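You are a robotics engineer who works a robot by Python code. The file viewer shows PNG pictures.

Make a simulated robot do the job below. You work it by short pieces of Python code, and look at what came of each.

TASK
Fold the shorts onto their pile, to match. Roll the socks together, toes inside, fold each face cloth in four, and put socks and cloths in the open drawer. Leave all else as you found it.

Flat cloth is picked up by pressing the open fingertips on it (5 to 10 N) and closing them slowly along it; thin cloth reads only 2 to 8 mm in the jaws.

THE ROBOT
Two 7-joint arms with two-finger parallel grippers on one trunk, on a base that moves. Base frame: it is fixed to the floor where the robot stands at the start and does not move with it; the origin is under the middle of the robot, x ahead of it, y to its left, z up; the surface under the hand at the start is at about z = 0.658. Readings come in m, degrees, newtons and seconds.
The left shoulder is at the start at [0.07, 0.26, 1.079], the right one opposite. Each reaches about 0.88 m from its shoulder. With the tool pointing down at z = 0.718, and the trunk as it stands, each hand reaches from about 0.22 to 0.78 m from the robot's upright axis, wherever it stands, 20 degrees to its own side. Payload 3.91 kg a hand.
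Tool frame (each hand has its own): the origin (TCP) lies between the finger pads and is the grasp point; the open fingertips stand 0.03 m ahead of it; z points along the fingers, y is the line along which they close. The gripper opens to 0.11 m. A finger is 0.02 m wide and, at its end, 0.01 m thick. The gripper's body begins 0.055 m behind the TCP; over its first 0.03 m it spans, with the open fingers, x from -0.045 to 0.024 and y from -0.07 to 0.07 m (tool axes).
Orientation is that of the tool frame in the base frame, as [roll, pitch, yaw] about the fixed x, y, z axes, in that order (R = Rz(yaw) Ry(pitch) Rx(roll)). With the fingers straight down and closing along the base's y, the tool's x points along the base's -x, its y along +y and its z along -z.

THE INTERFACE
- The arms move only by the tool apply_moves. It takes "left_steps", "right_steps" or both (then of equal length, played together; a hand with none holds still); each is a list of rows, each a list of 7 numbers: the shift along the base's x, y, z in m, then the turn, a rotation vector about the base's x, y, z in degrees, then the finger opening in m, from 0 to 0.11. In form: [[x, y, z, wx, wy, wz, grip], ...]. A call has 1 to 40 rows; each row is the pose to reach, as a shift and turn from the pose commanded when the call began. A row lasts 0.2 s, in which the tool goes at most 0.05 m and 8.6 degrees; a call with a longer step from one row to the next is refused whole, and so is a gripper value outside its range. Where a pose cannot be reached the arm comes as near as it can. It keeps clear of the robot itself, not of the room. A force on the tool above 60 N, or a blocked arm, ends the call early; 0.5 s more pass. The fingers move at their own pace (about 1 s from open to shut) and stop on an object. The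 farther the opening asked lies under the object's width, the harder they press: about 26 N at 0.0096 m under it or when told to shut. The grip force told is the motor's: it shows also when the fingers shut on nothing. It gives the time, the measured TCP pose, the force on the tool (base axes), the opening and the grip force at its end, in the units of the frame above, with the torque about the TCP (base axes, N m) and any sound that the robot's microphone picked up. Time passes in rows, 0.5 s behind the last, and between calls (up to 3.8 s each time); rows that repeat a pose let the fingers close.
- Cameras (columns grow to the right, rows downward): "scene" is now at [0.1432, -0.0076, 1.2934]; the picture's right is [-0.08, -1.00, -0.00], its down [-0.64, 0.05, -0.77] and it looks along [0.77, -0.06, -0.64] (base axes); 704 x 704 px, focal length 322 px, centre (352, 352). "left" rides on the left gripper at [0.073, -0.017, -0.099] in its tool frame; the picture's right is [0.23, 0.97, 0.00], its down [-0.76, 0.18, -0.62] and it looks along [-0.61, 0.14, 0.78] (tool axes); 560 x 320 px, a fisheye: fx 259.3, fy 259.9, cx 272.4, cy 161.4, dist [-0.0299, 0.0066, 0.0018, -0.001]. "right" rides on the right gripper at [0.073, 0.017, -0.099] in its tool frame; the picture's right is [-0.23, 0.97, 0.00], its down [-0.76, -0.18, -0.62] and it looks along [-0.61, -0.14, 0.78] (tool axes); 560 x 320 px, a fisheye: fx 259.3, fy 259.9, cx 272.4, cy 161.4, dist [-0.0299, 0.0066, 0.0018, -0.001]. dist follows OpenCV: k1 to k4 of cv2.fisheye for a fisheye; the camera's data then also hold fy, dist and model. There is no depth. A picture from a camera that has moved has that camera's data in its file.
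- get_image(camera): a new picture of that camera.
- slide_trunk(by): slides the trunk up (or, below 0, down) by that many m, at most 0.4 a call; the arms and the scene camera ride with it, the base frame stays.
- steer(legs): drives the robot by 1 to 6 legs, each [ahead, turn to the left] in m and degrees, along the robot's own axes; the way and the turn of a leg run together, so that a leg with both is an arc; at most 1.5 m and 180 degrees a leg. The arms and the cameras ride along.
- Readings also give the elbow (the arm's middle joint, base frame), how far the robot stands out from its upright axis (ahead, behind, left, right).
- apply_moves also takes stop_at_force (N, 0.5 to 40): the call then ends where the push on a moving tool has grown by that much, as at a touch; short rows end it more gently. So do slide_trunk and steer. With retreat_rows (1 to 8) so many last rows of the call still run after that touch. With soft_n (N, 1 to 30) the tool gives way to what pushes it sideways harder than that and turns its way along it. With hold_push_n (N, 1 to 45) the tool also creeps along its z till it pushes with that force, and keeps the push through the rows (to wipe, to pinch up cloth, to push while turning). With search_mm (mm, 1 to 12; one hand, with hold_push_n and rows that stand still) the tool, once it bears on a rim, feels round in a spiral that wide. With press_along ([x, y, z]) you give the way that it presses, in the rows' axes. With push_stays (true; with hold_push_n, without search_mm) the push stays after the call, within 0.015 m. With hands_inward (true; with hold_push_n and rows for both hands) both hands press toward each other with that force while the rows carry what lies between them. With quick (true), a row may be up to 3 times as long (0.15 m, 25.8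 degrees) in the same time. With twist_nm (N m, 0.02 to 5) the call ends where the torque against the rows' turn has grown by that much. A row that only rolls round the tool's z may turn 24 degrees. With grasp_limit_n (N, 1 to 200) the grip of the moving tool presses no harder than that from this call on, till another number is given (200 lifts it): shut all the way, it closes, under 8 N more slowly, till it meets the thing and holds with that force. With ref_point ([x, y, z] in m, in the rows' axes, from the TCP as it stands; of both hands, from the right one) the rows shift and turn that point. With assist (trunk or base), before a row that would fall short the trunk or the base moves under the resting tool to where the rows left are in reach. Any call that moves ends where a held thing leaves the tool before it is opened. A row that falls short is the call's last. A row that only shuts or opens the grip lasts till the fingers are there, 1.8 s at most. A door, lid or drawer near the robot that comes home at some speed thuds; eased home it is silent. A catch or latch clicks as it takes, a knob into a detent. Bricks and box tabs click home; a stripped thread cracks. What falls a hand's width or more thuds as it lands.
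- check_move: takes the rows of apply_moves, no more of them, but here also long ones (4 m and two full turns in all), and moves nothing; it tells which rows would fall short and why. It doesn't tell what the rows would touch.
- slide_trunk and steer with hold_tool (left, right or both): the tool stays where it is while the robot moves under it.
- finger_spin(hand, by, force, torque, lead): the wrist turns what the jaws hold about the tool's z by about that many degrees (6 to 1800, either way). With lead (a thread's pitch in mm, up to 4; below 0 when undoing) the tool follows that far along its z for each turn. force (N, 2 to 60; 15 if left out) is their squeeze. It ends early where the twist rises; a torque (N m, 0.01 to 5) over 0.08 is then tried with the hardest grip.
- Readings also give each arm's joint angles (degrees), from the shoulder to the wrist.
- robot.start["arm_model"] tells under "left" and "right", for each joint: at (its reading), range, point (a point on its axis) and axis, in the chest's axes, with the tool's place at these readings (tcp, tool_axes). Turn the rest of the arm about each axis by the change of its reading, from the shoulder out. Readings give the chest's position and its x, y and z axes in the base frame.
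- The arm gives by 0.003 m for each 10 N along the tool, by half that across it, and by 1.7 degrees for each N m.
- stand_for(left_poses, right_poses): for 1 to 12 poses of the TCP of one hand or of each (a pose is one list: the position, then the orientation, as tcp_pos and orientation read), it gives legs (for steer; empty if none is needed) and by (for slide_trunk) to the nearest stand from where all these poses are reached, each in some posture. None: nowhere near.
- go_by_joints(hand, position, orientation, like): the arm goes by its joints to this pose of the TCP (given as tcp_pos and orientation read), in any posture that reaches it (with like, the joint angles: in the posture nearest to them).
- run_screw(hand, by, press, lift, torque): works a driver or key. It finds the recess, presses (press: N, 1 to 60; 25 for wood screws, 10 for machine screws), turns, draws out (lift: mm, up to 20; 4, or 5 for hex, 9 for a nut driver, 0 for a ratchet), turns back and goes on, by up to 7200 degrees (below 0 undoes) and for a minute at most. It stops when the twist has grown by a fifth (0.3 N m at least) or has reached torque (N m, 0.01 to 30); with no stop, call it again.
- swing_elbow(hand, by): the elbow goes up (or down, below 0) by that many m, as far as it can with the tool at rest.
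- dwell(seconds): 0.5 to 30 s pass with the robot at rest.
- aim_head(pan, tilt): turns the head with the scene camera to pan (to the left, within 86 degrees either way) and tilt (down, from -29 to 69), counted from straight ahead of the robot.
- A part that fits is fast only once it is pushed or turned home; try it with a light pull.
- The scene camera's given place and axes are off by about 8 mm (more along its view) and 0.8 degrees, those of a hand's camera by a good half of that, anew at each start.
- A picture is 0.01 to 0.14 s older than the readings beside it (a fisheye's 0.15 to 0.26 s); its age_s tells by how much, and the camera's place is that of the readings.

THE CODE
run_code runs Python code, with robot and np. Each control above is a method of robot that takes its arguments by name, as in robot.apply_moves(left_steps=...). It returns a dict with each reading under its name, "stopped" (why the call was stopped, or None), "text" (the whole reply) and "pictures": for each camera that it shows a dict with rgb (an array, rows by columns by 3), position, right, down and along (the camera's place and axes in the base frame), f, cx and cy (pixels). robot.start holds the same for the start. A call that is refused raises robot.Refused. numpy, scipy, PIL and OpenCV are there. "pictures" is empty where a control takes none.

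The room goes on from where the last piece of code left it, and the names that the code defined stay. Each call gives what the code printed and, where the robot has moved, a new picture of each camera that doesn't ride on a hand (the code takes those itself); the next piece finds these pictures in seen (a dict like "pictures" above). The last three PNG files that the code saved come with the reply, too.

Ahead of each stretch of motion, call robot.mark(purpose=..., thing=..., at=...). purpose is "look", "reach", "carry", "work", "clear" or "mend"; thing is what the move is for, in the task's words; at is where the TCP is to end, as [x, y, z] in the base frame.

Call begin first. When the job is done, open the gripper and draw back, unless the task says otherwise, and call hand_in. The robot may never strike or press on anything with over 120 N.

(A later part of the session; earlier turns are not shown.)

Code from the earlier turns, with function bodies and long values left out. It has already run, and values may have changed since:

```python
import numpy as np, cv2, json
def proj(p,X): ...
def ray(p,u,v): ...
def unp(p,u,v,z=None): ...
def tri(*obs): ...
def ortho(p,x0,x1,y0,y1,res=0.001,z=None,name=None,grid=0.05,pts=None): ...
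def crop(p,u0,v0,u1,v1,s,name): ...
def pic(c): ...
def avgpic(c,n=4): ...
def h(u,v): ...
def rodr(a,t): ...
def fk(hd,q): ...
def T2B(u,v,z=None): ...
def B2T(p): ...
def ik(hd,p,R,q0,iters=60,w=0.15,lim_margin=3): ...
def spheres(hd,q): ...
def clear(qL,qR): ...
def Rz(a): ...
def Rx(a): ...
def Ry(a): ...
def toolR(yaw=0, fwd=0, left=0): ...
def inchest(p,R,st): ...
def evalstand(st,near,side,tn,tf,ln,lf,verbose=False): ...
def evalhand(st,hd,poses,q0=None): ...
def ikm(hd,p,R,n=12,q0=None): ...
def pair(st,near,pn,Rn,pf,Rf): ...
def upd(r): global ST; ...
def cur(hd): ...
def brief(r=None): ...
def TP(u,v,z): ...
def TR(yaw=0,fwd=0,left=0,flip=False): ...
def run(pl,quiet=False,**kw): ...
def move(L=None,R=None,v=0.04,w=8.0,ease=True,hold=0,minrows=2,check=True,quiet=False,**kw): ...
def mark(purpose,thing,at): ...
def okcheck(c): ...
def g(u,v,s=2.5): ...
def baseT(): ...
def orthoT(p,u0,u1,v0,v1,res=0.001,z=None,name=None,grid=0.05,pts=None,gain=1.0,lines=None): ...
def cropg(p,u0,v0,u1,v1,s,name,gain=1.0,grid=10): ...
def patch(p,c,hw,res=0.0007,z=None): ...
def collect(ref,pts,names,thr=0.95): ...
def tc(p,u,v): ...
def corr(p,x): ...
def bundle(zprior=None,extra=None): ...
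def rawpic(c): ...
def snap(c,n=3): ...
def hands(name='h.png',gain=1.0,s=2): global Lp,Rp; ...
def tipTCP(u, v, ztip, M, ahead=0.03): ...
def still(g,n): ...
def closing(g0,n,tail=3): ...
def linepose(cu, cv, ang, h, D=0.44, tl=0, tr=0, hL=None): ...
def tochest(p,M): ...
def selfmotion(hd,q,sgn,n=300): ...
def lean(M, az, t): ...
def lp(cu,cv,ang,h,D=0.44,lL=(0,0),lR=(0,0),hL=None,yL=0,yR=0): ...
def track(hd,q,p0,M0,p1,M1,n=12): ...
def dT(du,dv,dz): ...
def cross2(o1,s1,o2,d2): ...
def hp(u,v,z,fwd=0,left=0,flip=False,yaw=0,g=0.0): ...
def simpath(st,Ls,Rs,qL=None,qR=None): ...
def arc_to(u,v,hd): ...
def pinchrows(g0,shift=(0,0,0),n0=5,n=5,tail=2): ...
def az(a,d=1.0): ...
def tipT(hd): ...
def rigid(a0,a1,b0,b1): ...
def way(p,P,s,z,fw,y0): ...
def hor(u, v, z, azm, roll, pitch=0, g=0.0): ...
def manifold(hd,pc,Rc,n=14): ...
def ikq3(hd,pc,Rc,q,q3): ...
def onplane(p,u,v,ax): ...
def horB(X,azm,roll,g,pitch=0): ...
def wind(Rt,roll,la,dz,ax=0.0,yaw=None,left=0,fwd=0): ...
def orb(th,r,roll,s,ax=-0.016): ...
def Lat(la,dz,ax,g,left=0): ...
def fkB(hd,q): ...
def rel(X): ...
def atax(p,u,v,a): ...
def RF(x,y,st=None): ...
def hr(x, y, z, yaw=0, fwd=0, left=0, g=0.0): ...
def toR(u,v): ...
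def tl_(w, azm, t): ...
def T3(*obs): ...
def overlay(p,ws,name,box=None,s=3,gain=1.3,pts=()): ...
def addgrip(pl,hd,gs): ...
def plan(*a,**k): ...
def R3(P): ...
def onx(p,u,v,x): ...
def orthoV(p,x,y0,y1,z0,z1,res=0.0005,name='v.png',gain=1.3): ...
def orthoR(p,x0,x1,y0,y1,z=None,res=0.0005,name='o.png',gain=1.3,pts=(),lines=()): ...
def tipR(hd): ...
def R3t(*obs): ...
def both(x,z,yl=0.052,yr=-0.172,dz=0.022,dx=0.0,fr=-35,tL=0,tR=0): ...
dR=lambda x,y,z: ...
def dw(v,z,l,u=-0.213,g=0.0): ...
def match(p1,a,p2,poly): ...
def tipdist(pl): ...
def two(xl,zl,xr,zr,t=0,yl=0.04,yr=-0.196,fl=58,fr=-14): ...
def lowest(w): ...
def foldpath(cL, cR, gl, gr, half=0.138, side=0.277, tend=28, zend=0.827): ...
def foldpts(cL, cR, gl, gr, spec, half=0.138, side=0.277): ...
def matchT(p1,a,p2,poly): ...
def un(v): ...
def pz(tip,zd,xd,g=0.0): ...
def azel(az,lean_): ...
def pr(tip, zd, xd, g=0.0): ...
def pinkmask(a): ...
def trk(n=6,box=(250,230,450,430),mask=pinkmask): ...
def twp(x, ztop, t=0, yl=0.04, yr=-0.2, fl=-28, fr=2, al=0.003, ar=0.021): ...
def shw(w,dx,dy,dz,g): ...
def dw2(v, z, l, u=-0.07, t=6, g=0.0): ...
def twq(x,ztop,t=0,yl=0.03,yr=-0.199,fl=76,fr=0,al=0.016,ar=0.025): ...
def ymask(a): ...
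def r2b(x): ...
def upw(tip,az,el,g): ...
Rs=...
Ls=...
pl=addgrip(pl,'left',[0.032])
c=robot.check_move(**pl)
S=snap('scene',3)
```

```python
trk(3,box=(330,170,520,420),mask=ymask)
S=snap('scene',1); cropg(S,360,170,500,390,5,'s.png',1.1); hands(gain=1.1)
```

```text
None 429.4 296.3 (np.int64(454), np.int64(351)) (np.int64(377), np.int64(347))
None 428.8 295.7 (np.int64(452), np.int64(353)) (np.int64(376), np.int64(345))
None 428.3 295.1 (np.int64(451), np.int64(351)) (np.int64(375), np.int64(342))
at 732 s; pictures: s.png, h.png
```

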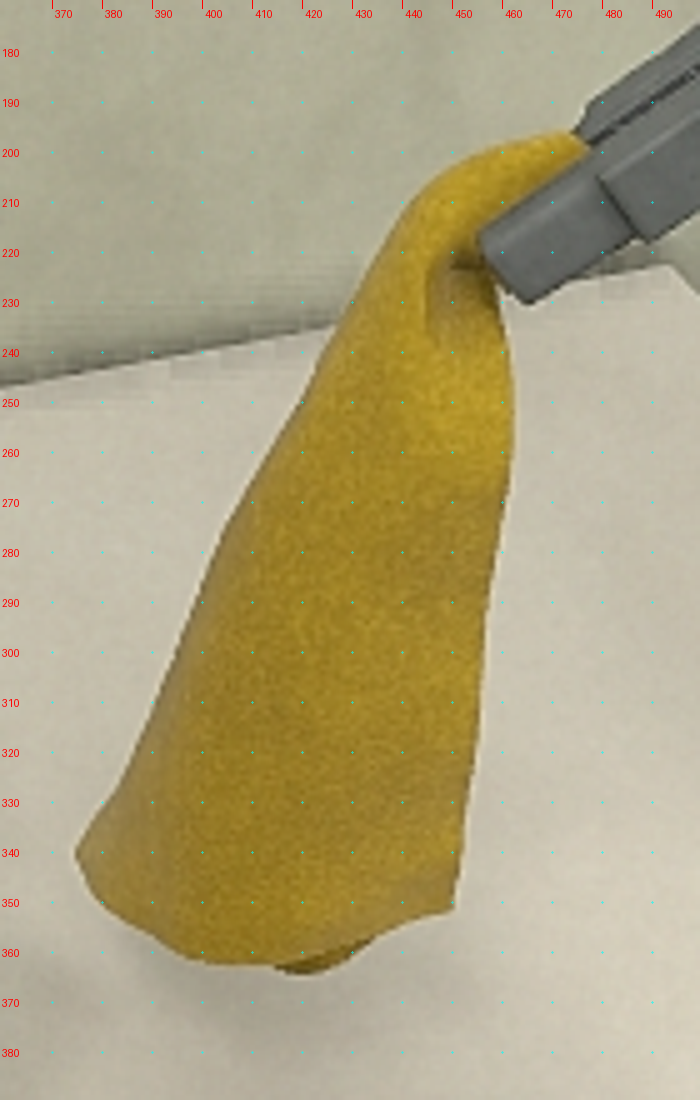

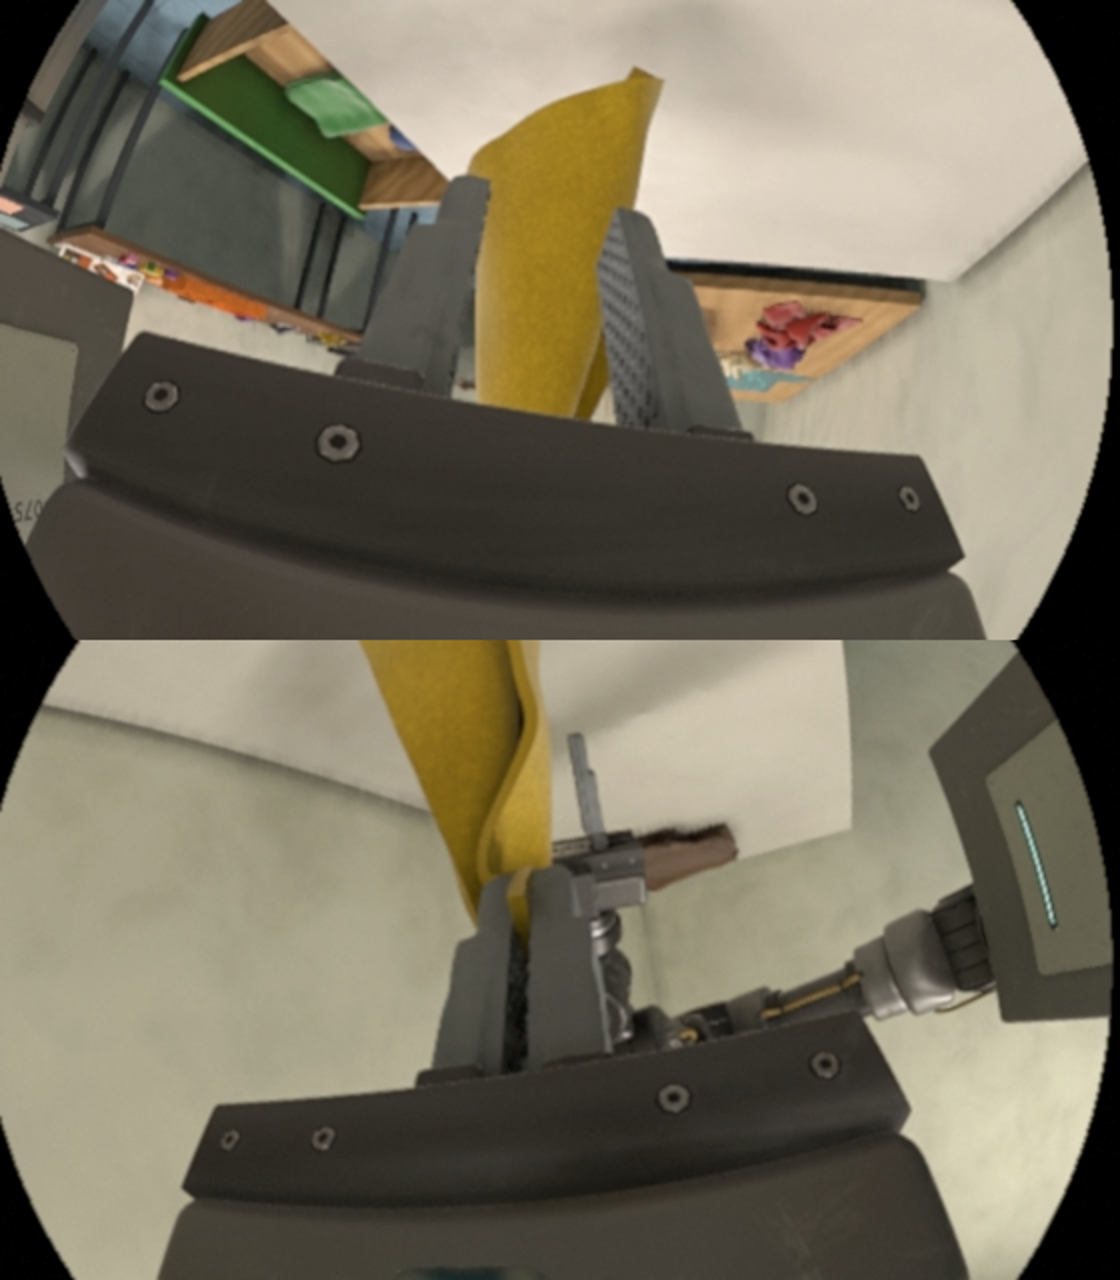

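```python
Rs=[hr(0.50,-0.09,1.205,yaw=-58,fwd=-22),hr(0.50,-0.11,1.208,yaw=-14,fwd=6),hr(0.50,-0.125,1.208,yaw=33,fwd=34)]
Ls=[hr(0.49,0.085,1.025,yaw=89,fwd=-46,g=0.03),hr(0.48,0.07,1.005,yaw=92,fwd=-53,g=0.028),hr(0.475,0.055,0.99,yaw=95,fwd=-58,g=0.028)]
pl=plan(Ls,Rs,v=0.012,w=5.5); c=robot.check_move(**pl); print(len(pl['left_steps']),c['text'][:500])
if okcheck(c):
    mark('carry','yellow face cloth',Rs[-1][0]); r=run(pl)
```

```text
28 every row is in reach
t 741.7 stopped: None | base T [-0.184  0.802] -24.9 chest z 1.2279 out [0.52, 0.28, 0.58, 0.5]
  left T [0.2794 0.6764 1.0061] [-179.8, 57.8, 60.0] F [0.4, 0.8, 0.1] w 0.0283 gf 0.0 q [83, 47, -97, 119, -26, 6, 74] elb [0.35 1.12 1.19]
  right T [0.2    0.4757 1.2328] [179.9, -34.2, -1.7] F [0.0, 0.4, -0.1] w 0.0032 gf 12.9 q [148, 30, -121, 126, -45, 10, -23] elb [-0.12  0.3   1.51]
  > left joints allow a turn about the tool's z of: [250.0, -100.0]
  > right joints allow a turn about the tool's z of: [190.0, -150.0]
at 742 s; pictures: scene
```

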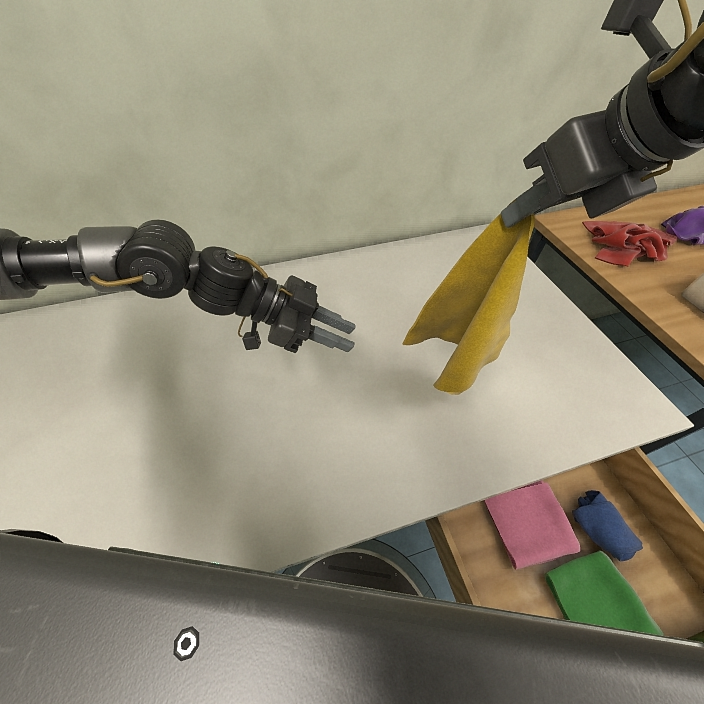

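```python
trk(3,box=(380,170,560,420),mask=ymask)
S=snap('scene',2); cropg(S,390,180,530,400,5,'s.png',1.1); hands(gain=1.1)
```

```text
None 476.8 299.1 (np.int64(559), np.int64(238)) (np.int64(407), np.int64(339))
None 477.1 298.7 (np.int64(559), np.int64(238)) (np.int64(407), np.int64(341))
None 477.2 298.6 (np.int64(559), np.int64(238)) (np.int64(406), np.int64(341))
at 744 s; pictures: s.png, h.png
```

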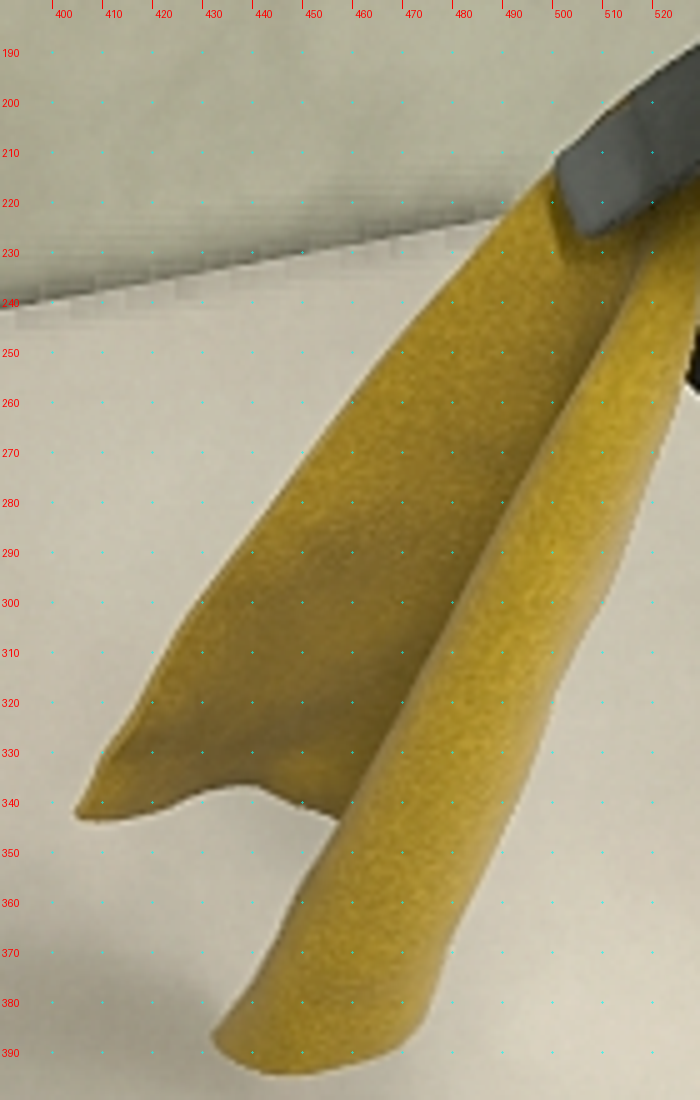

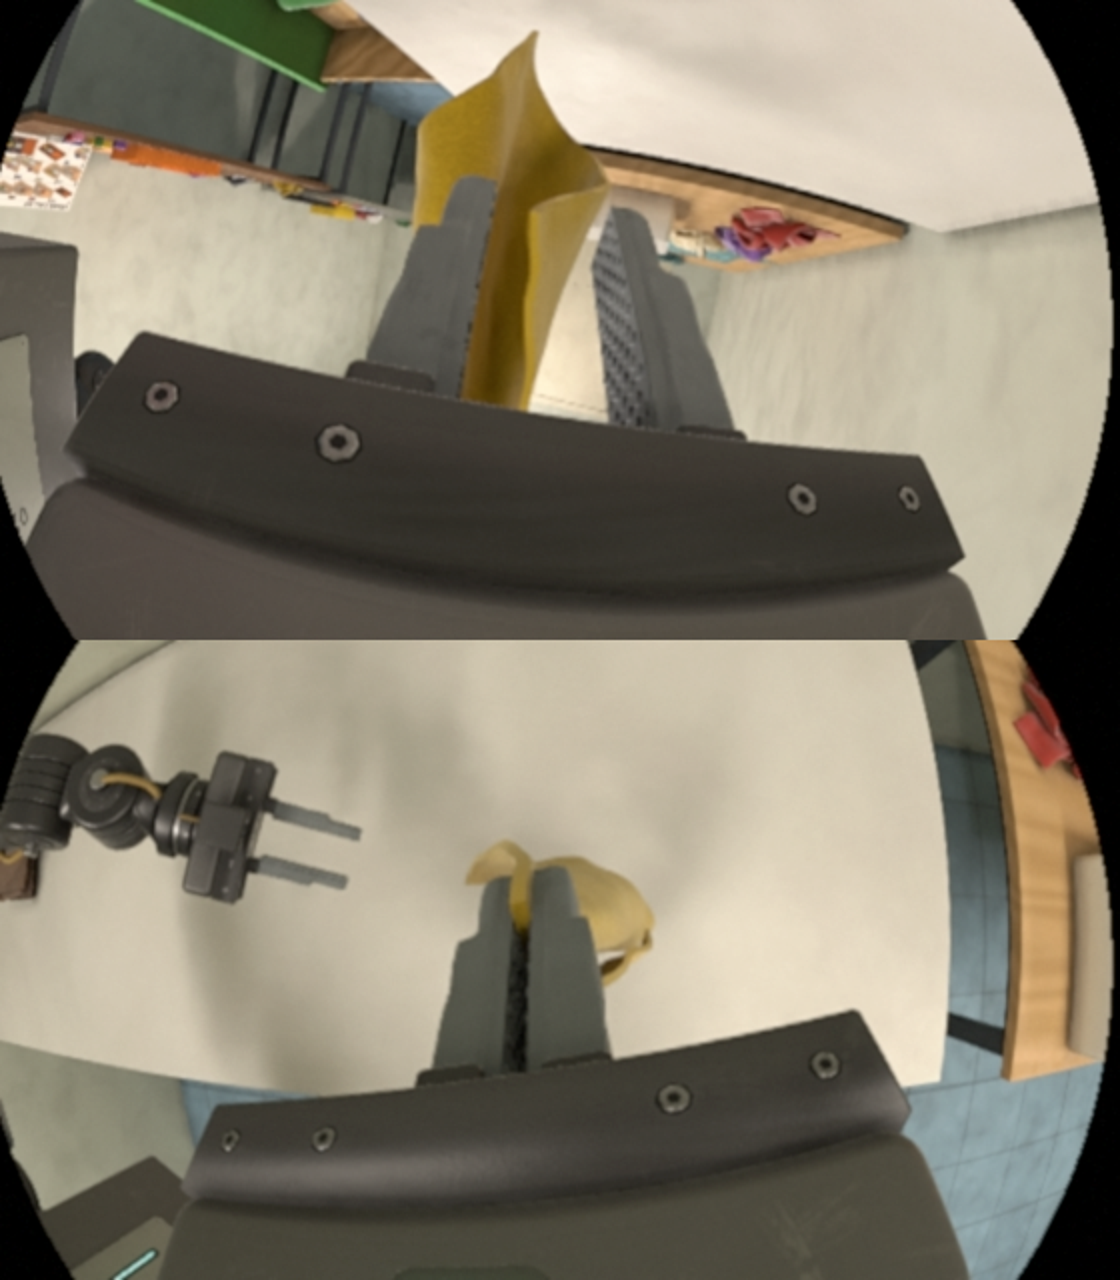

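```python
S=snap('scene',3); Lp=snap('left',3); Rp=snap('right',3)
cropg(S,395,280,475,400,9,'s.png',1.1); cropg(Lp,200,10,320,210,6,'l.png',1.1)
```

```text
at 747 s; pictures: s.png, l.png
```

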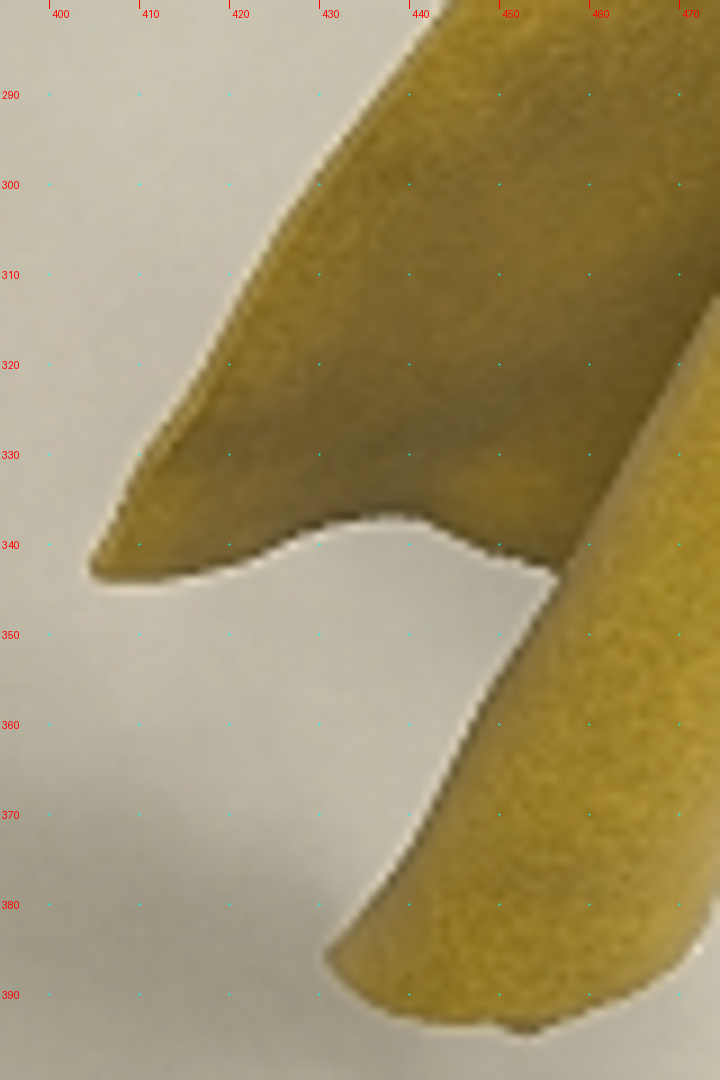

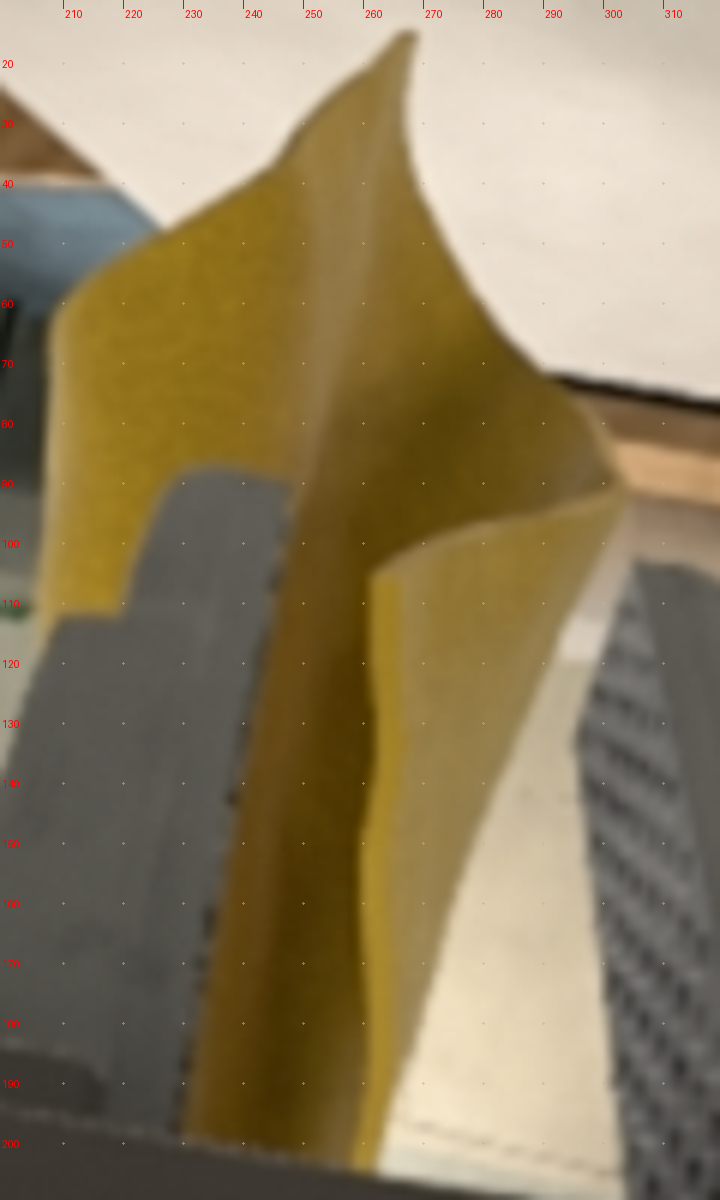

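```python
D=R3t((S,404.8,343),(Lp,263.5,105))
up=[(263.5,105),(264,125),(262.5,150),(262.5,175),(260.5,203)]
U=[match(S,a,Lp,up) for a in [(410,331),(417,320),(426,304),(440,285)]]; print(U)
lo=[(263.5,105),(270,100),(280,97),(292,94.5),(303,91)]
Lo=[match(S,a,Lp,lo) for a in [(412,344),(420,342),(428,339),(438,337)]]; print(Lo)
print('lowest',match(Lp,(267.5,15),S,[(440,393),(453,394.5),(465,390),(472,384),(490,340)]))
print(tipR('right'))
eA=un(U[1][0]-D); eL=un(Lo[1][0]-D); print(eA,eL,eA@eL,azel(eL))
```

```text
[ 0.4834 -0.0352  0.9782] [0.0008 0.0008]
[(array([ 0.489 , -0.0402,  1.0055]), 0.0001, array([263.3, 136.2])), (array([ 0.4941, -0.0481,  1.0281]), 0.0002, array([262.5, 160. ])), (array([ 0.5007, -0.057 ,  1.0586]), 0.0, array([261.5, 189. ])), (array([ 0.5105, -0.0747,  1.0828]), 0.0058, array([260.5, 203. ]))]
[(array([ 0.4904, -0.0486,  0.9699]), 0.0, array([270.5,  99.8])), (array([ 0.5026, -0.0636,  0.9625]), 0.0, array([280.6,  96.9])), (array([ 0.5179, -0.0793,  0.9545]), 0.0, array([292. ,  94.5])), (array([ 0.5336, -0.0999,  0.9444]), 0.0001, array([301.3,  91.5]))]
lowest (array([ 0.4773, -0.1444,  0.8362]), 0.0, array([449.8, 394.1]))
[ 0.5002 -0.1252  1.208 ]
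Traceback (most recent call last):
  File "code289", line 9, in <module>
    eA=un(U[1][0]-D); eL=un(Lo[1][0]-D); print(eA,eL,eA@eL,azel(eL))
                                                           ~~~~^^^^
TypeError: azel() missing 1 required positional argument: 'lean_'
at 747 s; pictures: none, as the robot has not moved
```

```python
G=D+0.016*eA+0.026*eL; Rr=Rz(-7); z_=Rr@eL; x_=Rr@(-eA); print(G,z_)
grip=pr(G,z_,x_,0.028); pre=pr(G-0.052*z_,z_,x_,0.028)
mark('reach','yellow face cloth second corner',grip[0])
r=move([pre],None,v=0.022)
S=snap('scene'); Lp=snap('left')
overlay(Lp,[grip],'o2.png',box=(190,10,370,210),s=5,gain=1.1)
overlay(S,[grip],'o1.png',box=(340,280,480,400),s=7,gain=1.1)
```

```text
[ 0.49989134 -0.05870425  0.98253711] [ 0.414269   -0.80947206 -0.41609636]
t 748.7 stopped: None | base T [-0.184  0.802] -24.9 chest z 1.2278 out [0.51, 0.28, 0.54, 0.5]
  left T [0.241  0.613  1.0171] [-176.5, 65.4, 86.5] F [0.2, 0.6, 0.0] w 0.0283 gf 0.0 q [75, 38, -95, 130, -14, -34, 85] elb [0.36 1.07 1.14]
  right T [0.1999 0.4753 1.2327] [-180.0, -34.2, -1.8] F [0.0, 0.3, -0.2] w 0.0032 gf 13.3 q [148, 30, -121, 126, -45, 10, -23] elb [-0.12  0.3   1.51]
  > left joints allow a turn about the tool's z of: [250.0, -80.0]
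at 749 s; pictures: scene, o2.png, o1.png
```

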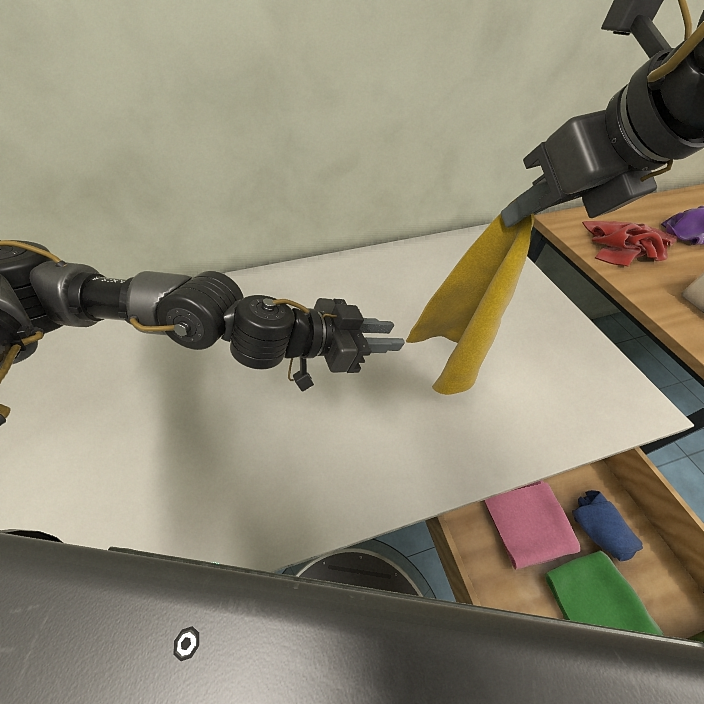

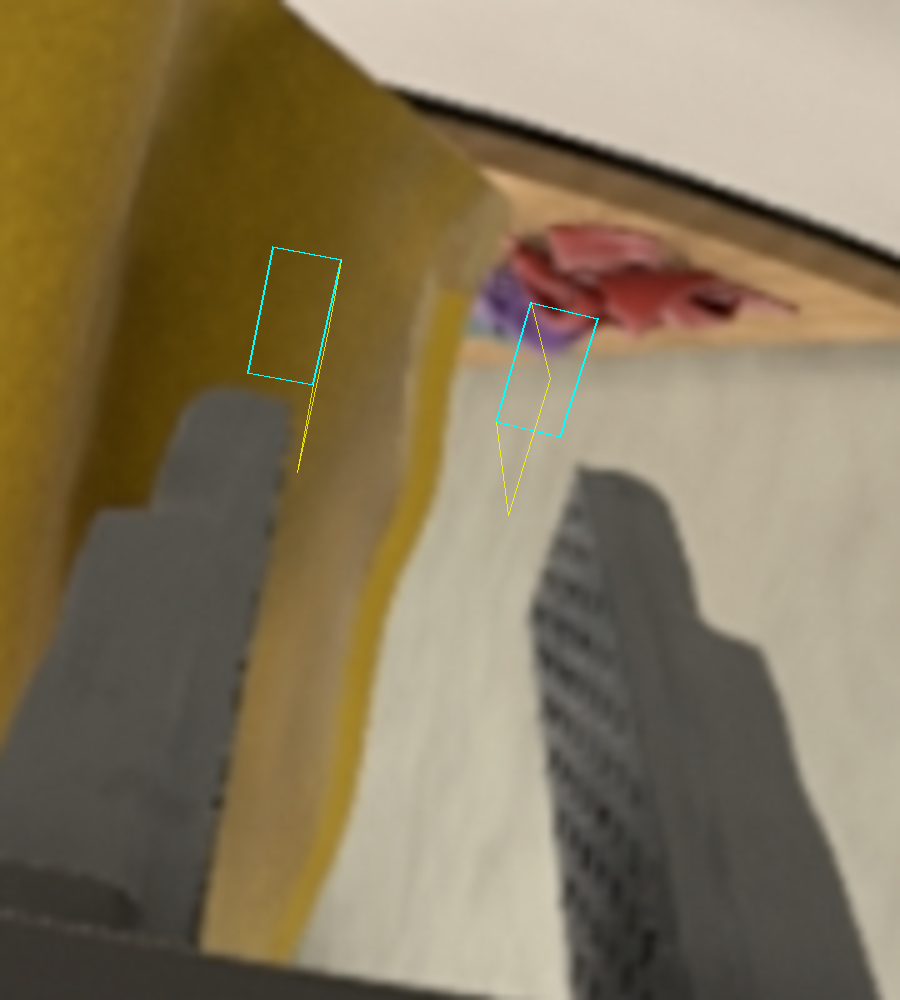

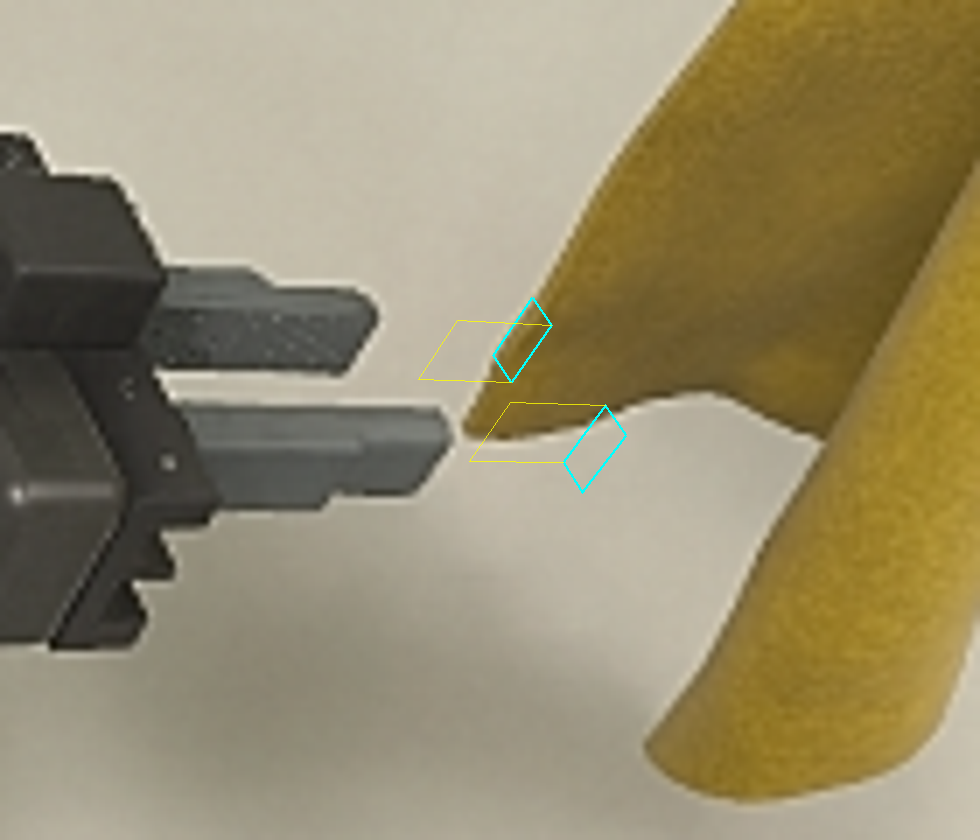

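```python
X,e=tri((S,406.5,341.5),(Lp,280.5,68)); loc=grip[1].T@(X-grip[0]); print(R3(X),e,loc)
dz=np.clip(loc[2]-0.004,-0.004,0.006); dy=np.clip(loc[1]*0.6,-0.004,0.004)
grip=(grip[0]+grip[1]@np.array([0,dy,dz]),grip[1],0.028)
pl=plan([grip],None,v=0.016); pl=addgrip(pl,'left',[0.0]); r=run(pl)
S=snap('scene'); cropg(S,340,280,480,400,7,'s.png',1.1); hands(gain=1.1)
```

```text
[ 0.48949757 -0.03792727  0.97678136] [0.0003206333922731247, 0.00032063339227315056] [0.01488591 0.0006832  0.01127074]
t 752.4 stopped: None | base T [-0.184  0.802] -24.9 chest z 1.2282 out [0.52, 0.28, 0.49, 0.5]
  left T [0.2441 0.5596 0.9927] [-175.8, 65.3, 86.9] F [0.1, 0.6, 0.1] w 0.0035 gf 13.2 q [72, 30, -95, 120, -13, -33, 83] elb [0.35 1.01 1.12]
  right T [0.1998 0.4754 1.2327] [179.9, -34.2, -1.8] F [-0.1, 0.4, -0.1] w 0.0032 gf 13.2 q [148, 30, -121, 126, -45, 10, -23] elb [-0.12  0.3   1.51]
  > left joints allow a turn about the tool's z of: [260.0, -90.0]
at 752 s; pictures: scene, s.png, h.png
```

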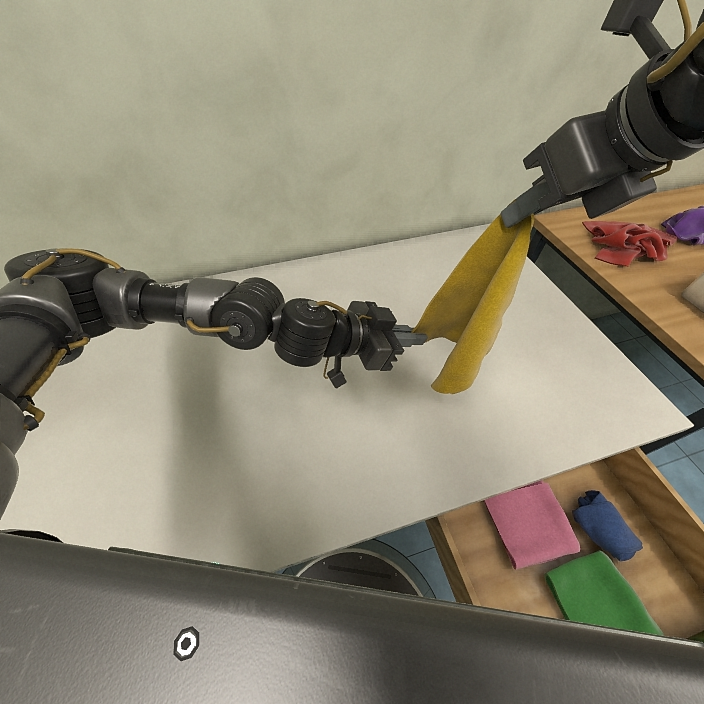

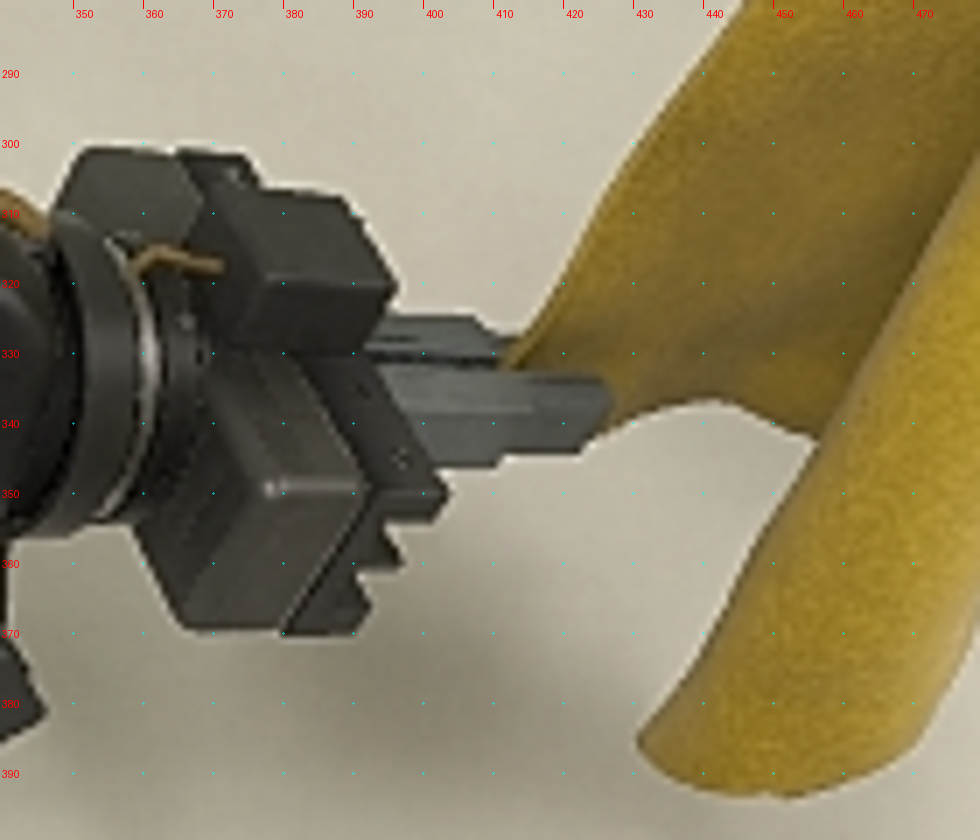

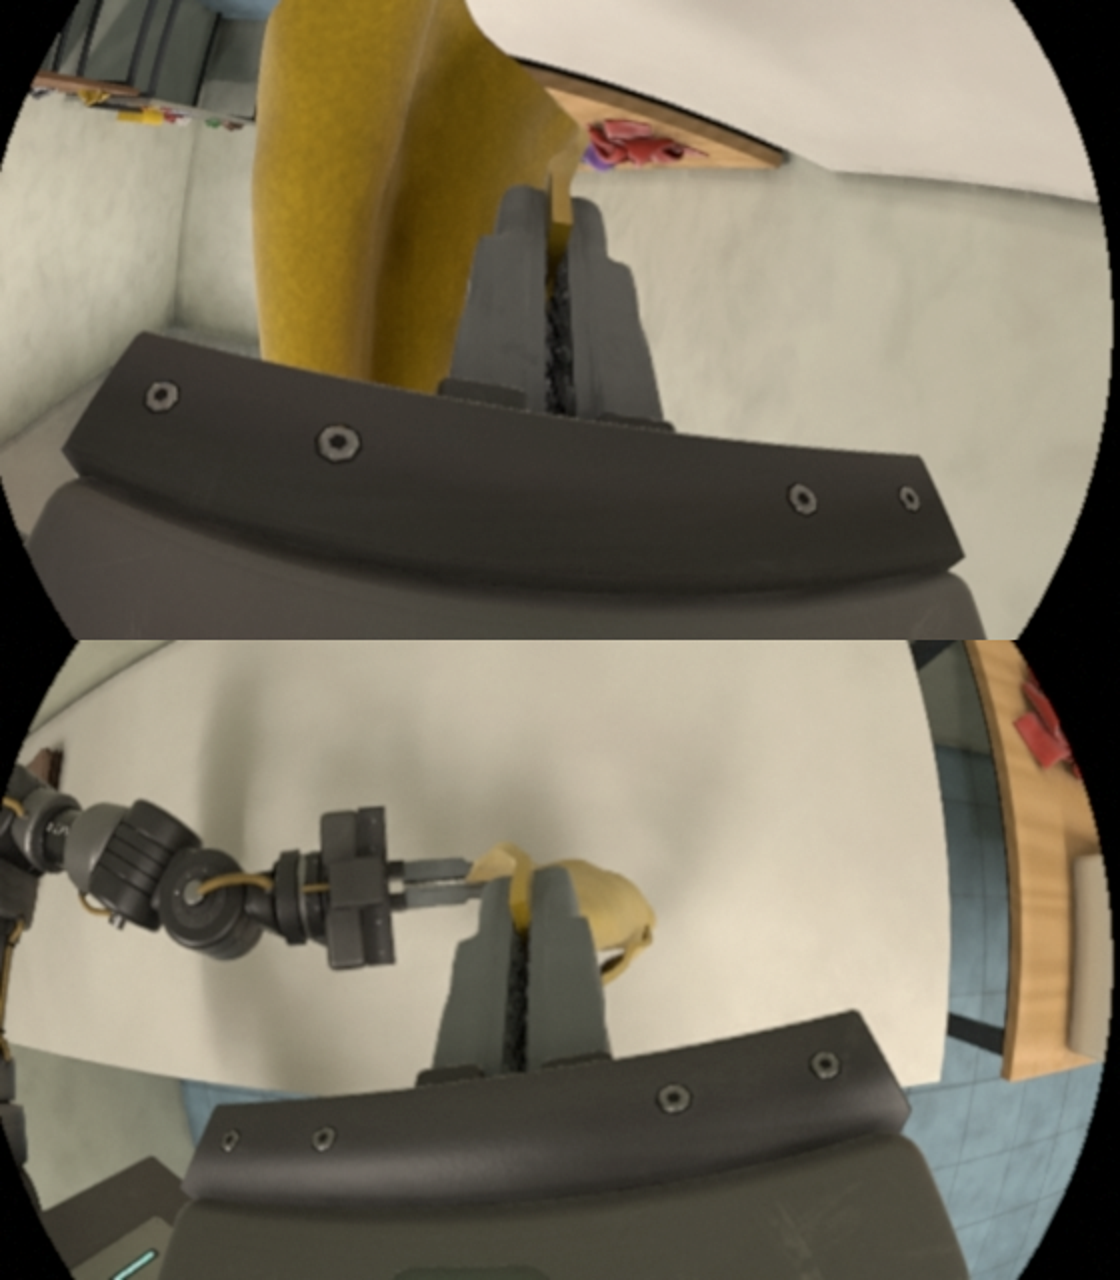

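```python
def twr(x,ztop,t=0,yl=0.10,yr=-0.13,fl=0,fr=76,al=0.025,ar=0.014):
    c,s=np.cos(np.radians(t)),np.sin(np.radians(t))
    return hr(x+al*s,yl,ztop-al*c,yaw=90,fwd=fl,left=-t),hr(x+ar*s,yr,ztop-ar*c,yaw=90,fwd=fr,left=-t)
l3,r3=twr(0.452,1.11)
Ls=[hr(0.49,0.0,1.005,yaw=106,fwd=-46),hr(0.468,0.068,1.055,yaw=96,fwd=-18),l3]
Rs=[hr(0.488,-0.132,1.19,yaw=56,fwd=44),hr(0.467,-0.142,1.14,yaw=78,fwd=62),r3]
pl=plan(Ls,Rs,v=0.018,w=6); print(len(pl['left_steps']),tipdist(pl))
c=robot.check_move(**pl); print(c['text'][:400])
W=[twr(*a) for a in [(0.452,1.11,0),(0.484,1.071,-2),(0.535,1.04,-3),(0.59,0.995,-3),(0.627,0.955,0)]]
FL,FR=foldpts((0.465,0.113),(0.46,-0.16),(0.025,0.016,90,0,0),(0.014,0.028,90,76,58),[(72,.90,2),(95,.72,10),(146,.78,24),('end',0.829,27)])
simpath((*baseT(),1.228),[w[0] for w in W]+FL,[w[1] for w in W]+FR,np.array([110,20,-110,110,-60,20,95.]),np.array([90,50,-100,110,-20,10,-100.]))
print(lowest(FR[-1]),lowest(FR[-2]))
if okcheck(c) and tipdist(pl).max()<0.239:
    mark('work','yellow face cloth',l3[0]); r=run(pl)
```

```text
14 [0.236 0.234 0.232 0.23  0.227 0.226 0.224 0.224 0.225 0.227 0.228 0.228
 0.229 0.23 ]
every row is in reach
 l [124, 15, -107, 113, -70, 27, 98] e0.000/0 d0.421 elb[0.3  0.94 1.43] r [87, 63, -98, 121, -12, 30, -106] e0.000/0 d0.399 elb[-0.19  0.16  1.21] [0.21 0.17]
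 l [119, 13, -111, 105, -69, 26, 91] e0.000/0 d0.452 elb[0.31 0.92 1.4 ] r [83, 59, -99, 112, -11, 34, -109] e0.000/0 d0.440 elb[-0.16  0.16  1.2 ] [0.21  0.179]
 l [115, 10, -116, 92, -68, 27, 81] e0.000/0 d0.501 elb[0.32 0.9  1.38] r [81, 52, -100, 99, -10, 40, -110] e0.000/0 d0.497 elb[-0.12  0.18  1.18] [0.209 0.182]
 l [109, 4, -122, 75, -65, 29, 71] e0.000/0 d0.555 elb[0.32 0.86 1.34] r [77, 44, -101, 82, -8, 49, -113] e0.000/0 d0.563 elb[-0.07  0.2   1.16] [0.209 0.184]
 l [104, 1, -126, 66, -62, 27, 67] e0.000/0 d0.585 elb[0.32 0.84 1.3 ] r [74, 37, -102, 67, -5, 55, -117] e0.000/0 d0.610 elb[-0.04  0.22  1.13] [0.209 0.186]
 l [102, 0, -127, 64, -59, 24, 66] e0.000/0 d0.590 elb[0.32 0.83 1.29] r [71, 35, -103, 62, -3, 56, -120] e0.000/0 d0.622 elb[-0.03  0.23  1.12] [0.209 0.187]
 l [102, 7, -123, 86, -58, 4, 78] e0.000/0 d0.529 elb[0.34 0.87 1.29] r [72, 42, -107, 77, 0, 44, -128] e0.000/0 d0.578 elb[-0.07  0.21  1.13] [0.208 0.197]
 l [99, 8, -125, 110, -59, -26, 99] e0.000/0 d0.438 elb[0.34 0.87 1.27] r [73, 50, -115, 101, 2, 17, -146] e0.000/0 d0.490 elb[-0.12  0.19  1.14] [0.205 0.2  ]
 l [95, 5, -128, 115, -61, -36, 107] e0.000/0 d0.418 elb[0.34 0.86 1.24] r [69, 51, -117, 106, 5, 7, -153] e0.000/0 d0.466 elb[-0.13  0.19  1.12] [0.203 0.197]
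(array([ 0.407, -0.215,  0.821]), np.float64(0.803)) (array([ 0.493, -0.229,  0.852]), np.float64(0.834))
t 755.9 stopped: None | base T [-0.184  0.802] -24.9 chest z 1.2281 out [0.51, 0.28, 0.4, 0.65]
  left T [0.2676 0.7035 1.1144] [179.9, 0.2, 55.1] F [-0.4, -0.4, -0.1] w 0.0032 gf 14.0 q [125, 15, -108, 114, -68, 27, 99] elb [0.3  0.94 1.43]
  right T [0.1589 0.468  1.1033] [180.0, -75.8, 55.4] F [-0.3, 0.7, 0.2] w 0.0032 gf 13.8 q [103, 60, -122, 121, 2, 30, -104] elb [-0.17  0.16  1.26]
  > left joints allow a turn about the tool's z of: [280.0, -70.0]
  > right joints allow a turn about the tool's z of: [270.0, -70.0]
at 756 s; pictures: scene
```

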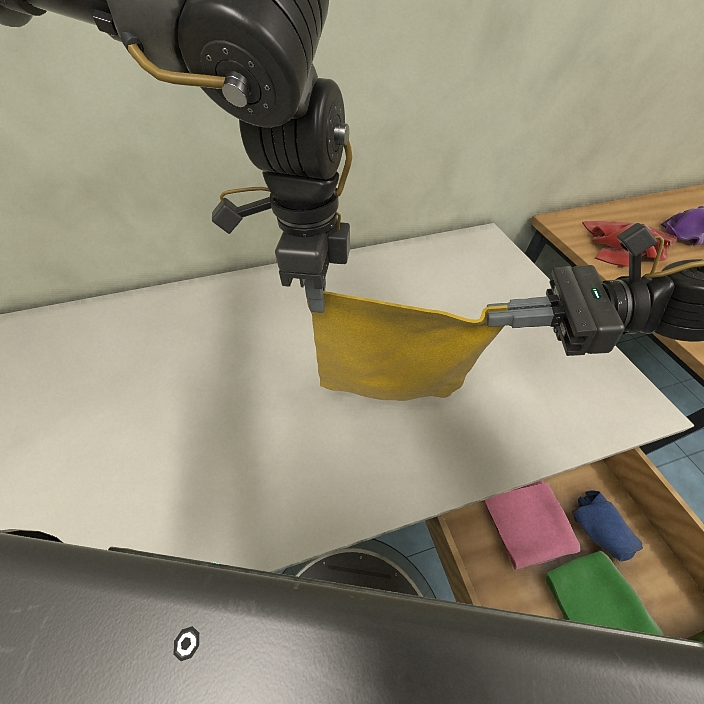

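```python
S=snap('scene'); hands(gain=1.1)
orthoV(S,0.452,-0.21,0.16,0.80,1.16,0.0004,gain=1.2)
cropg(S,295,275,525,415,5,'s.png',1.2)
print(tipR('left'),tipR('right'))
```

```text
[0.4516 0.1007 1.0844] [ 0.4519 -0.1295  1.0959]
at 759 s; pictures: h.png, v.png, s.png
```

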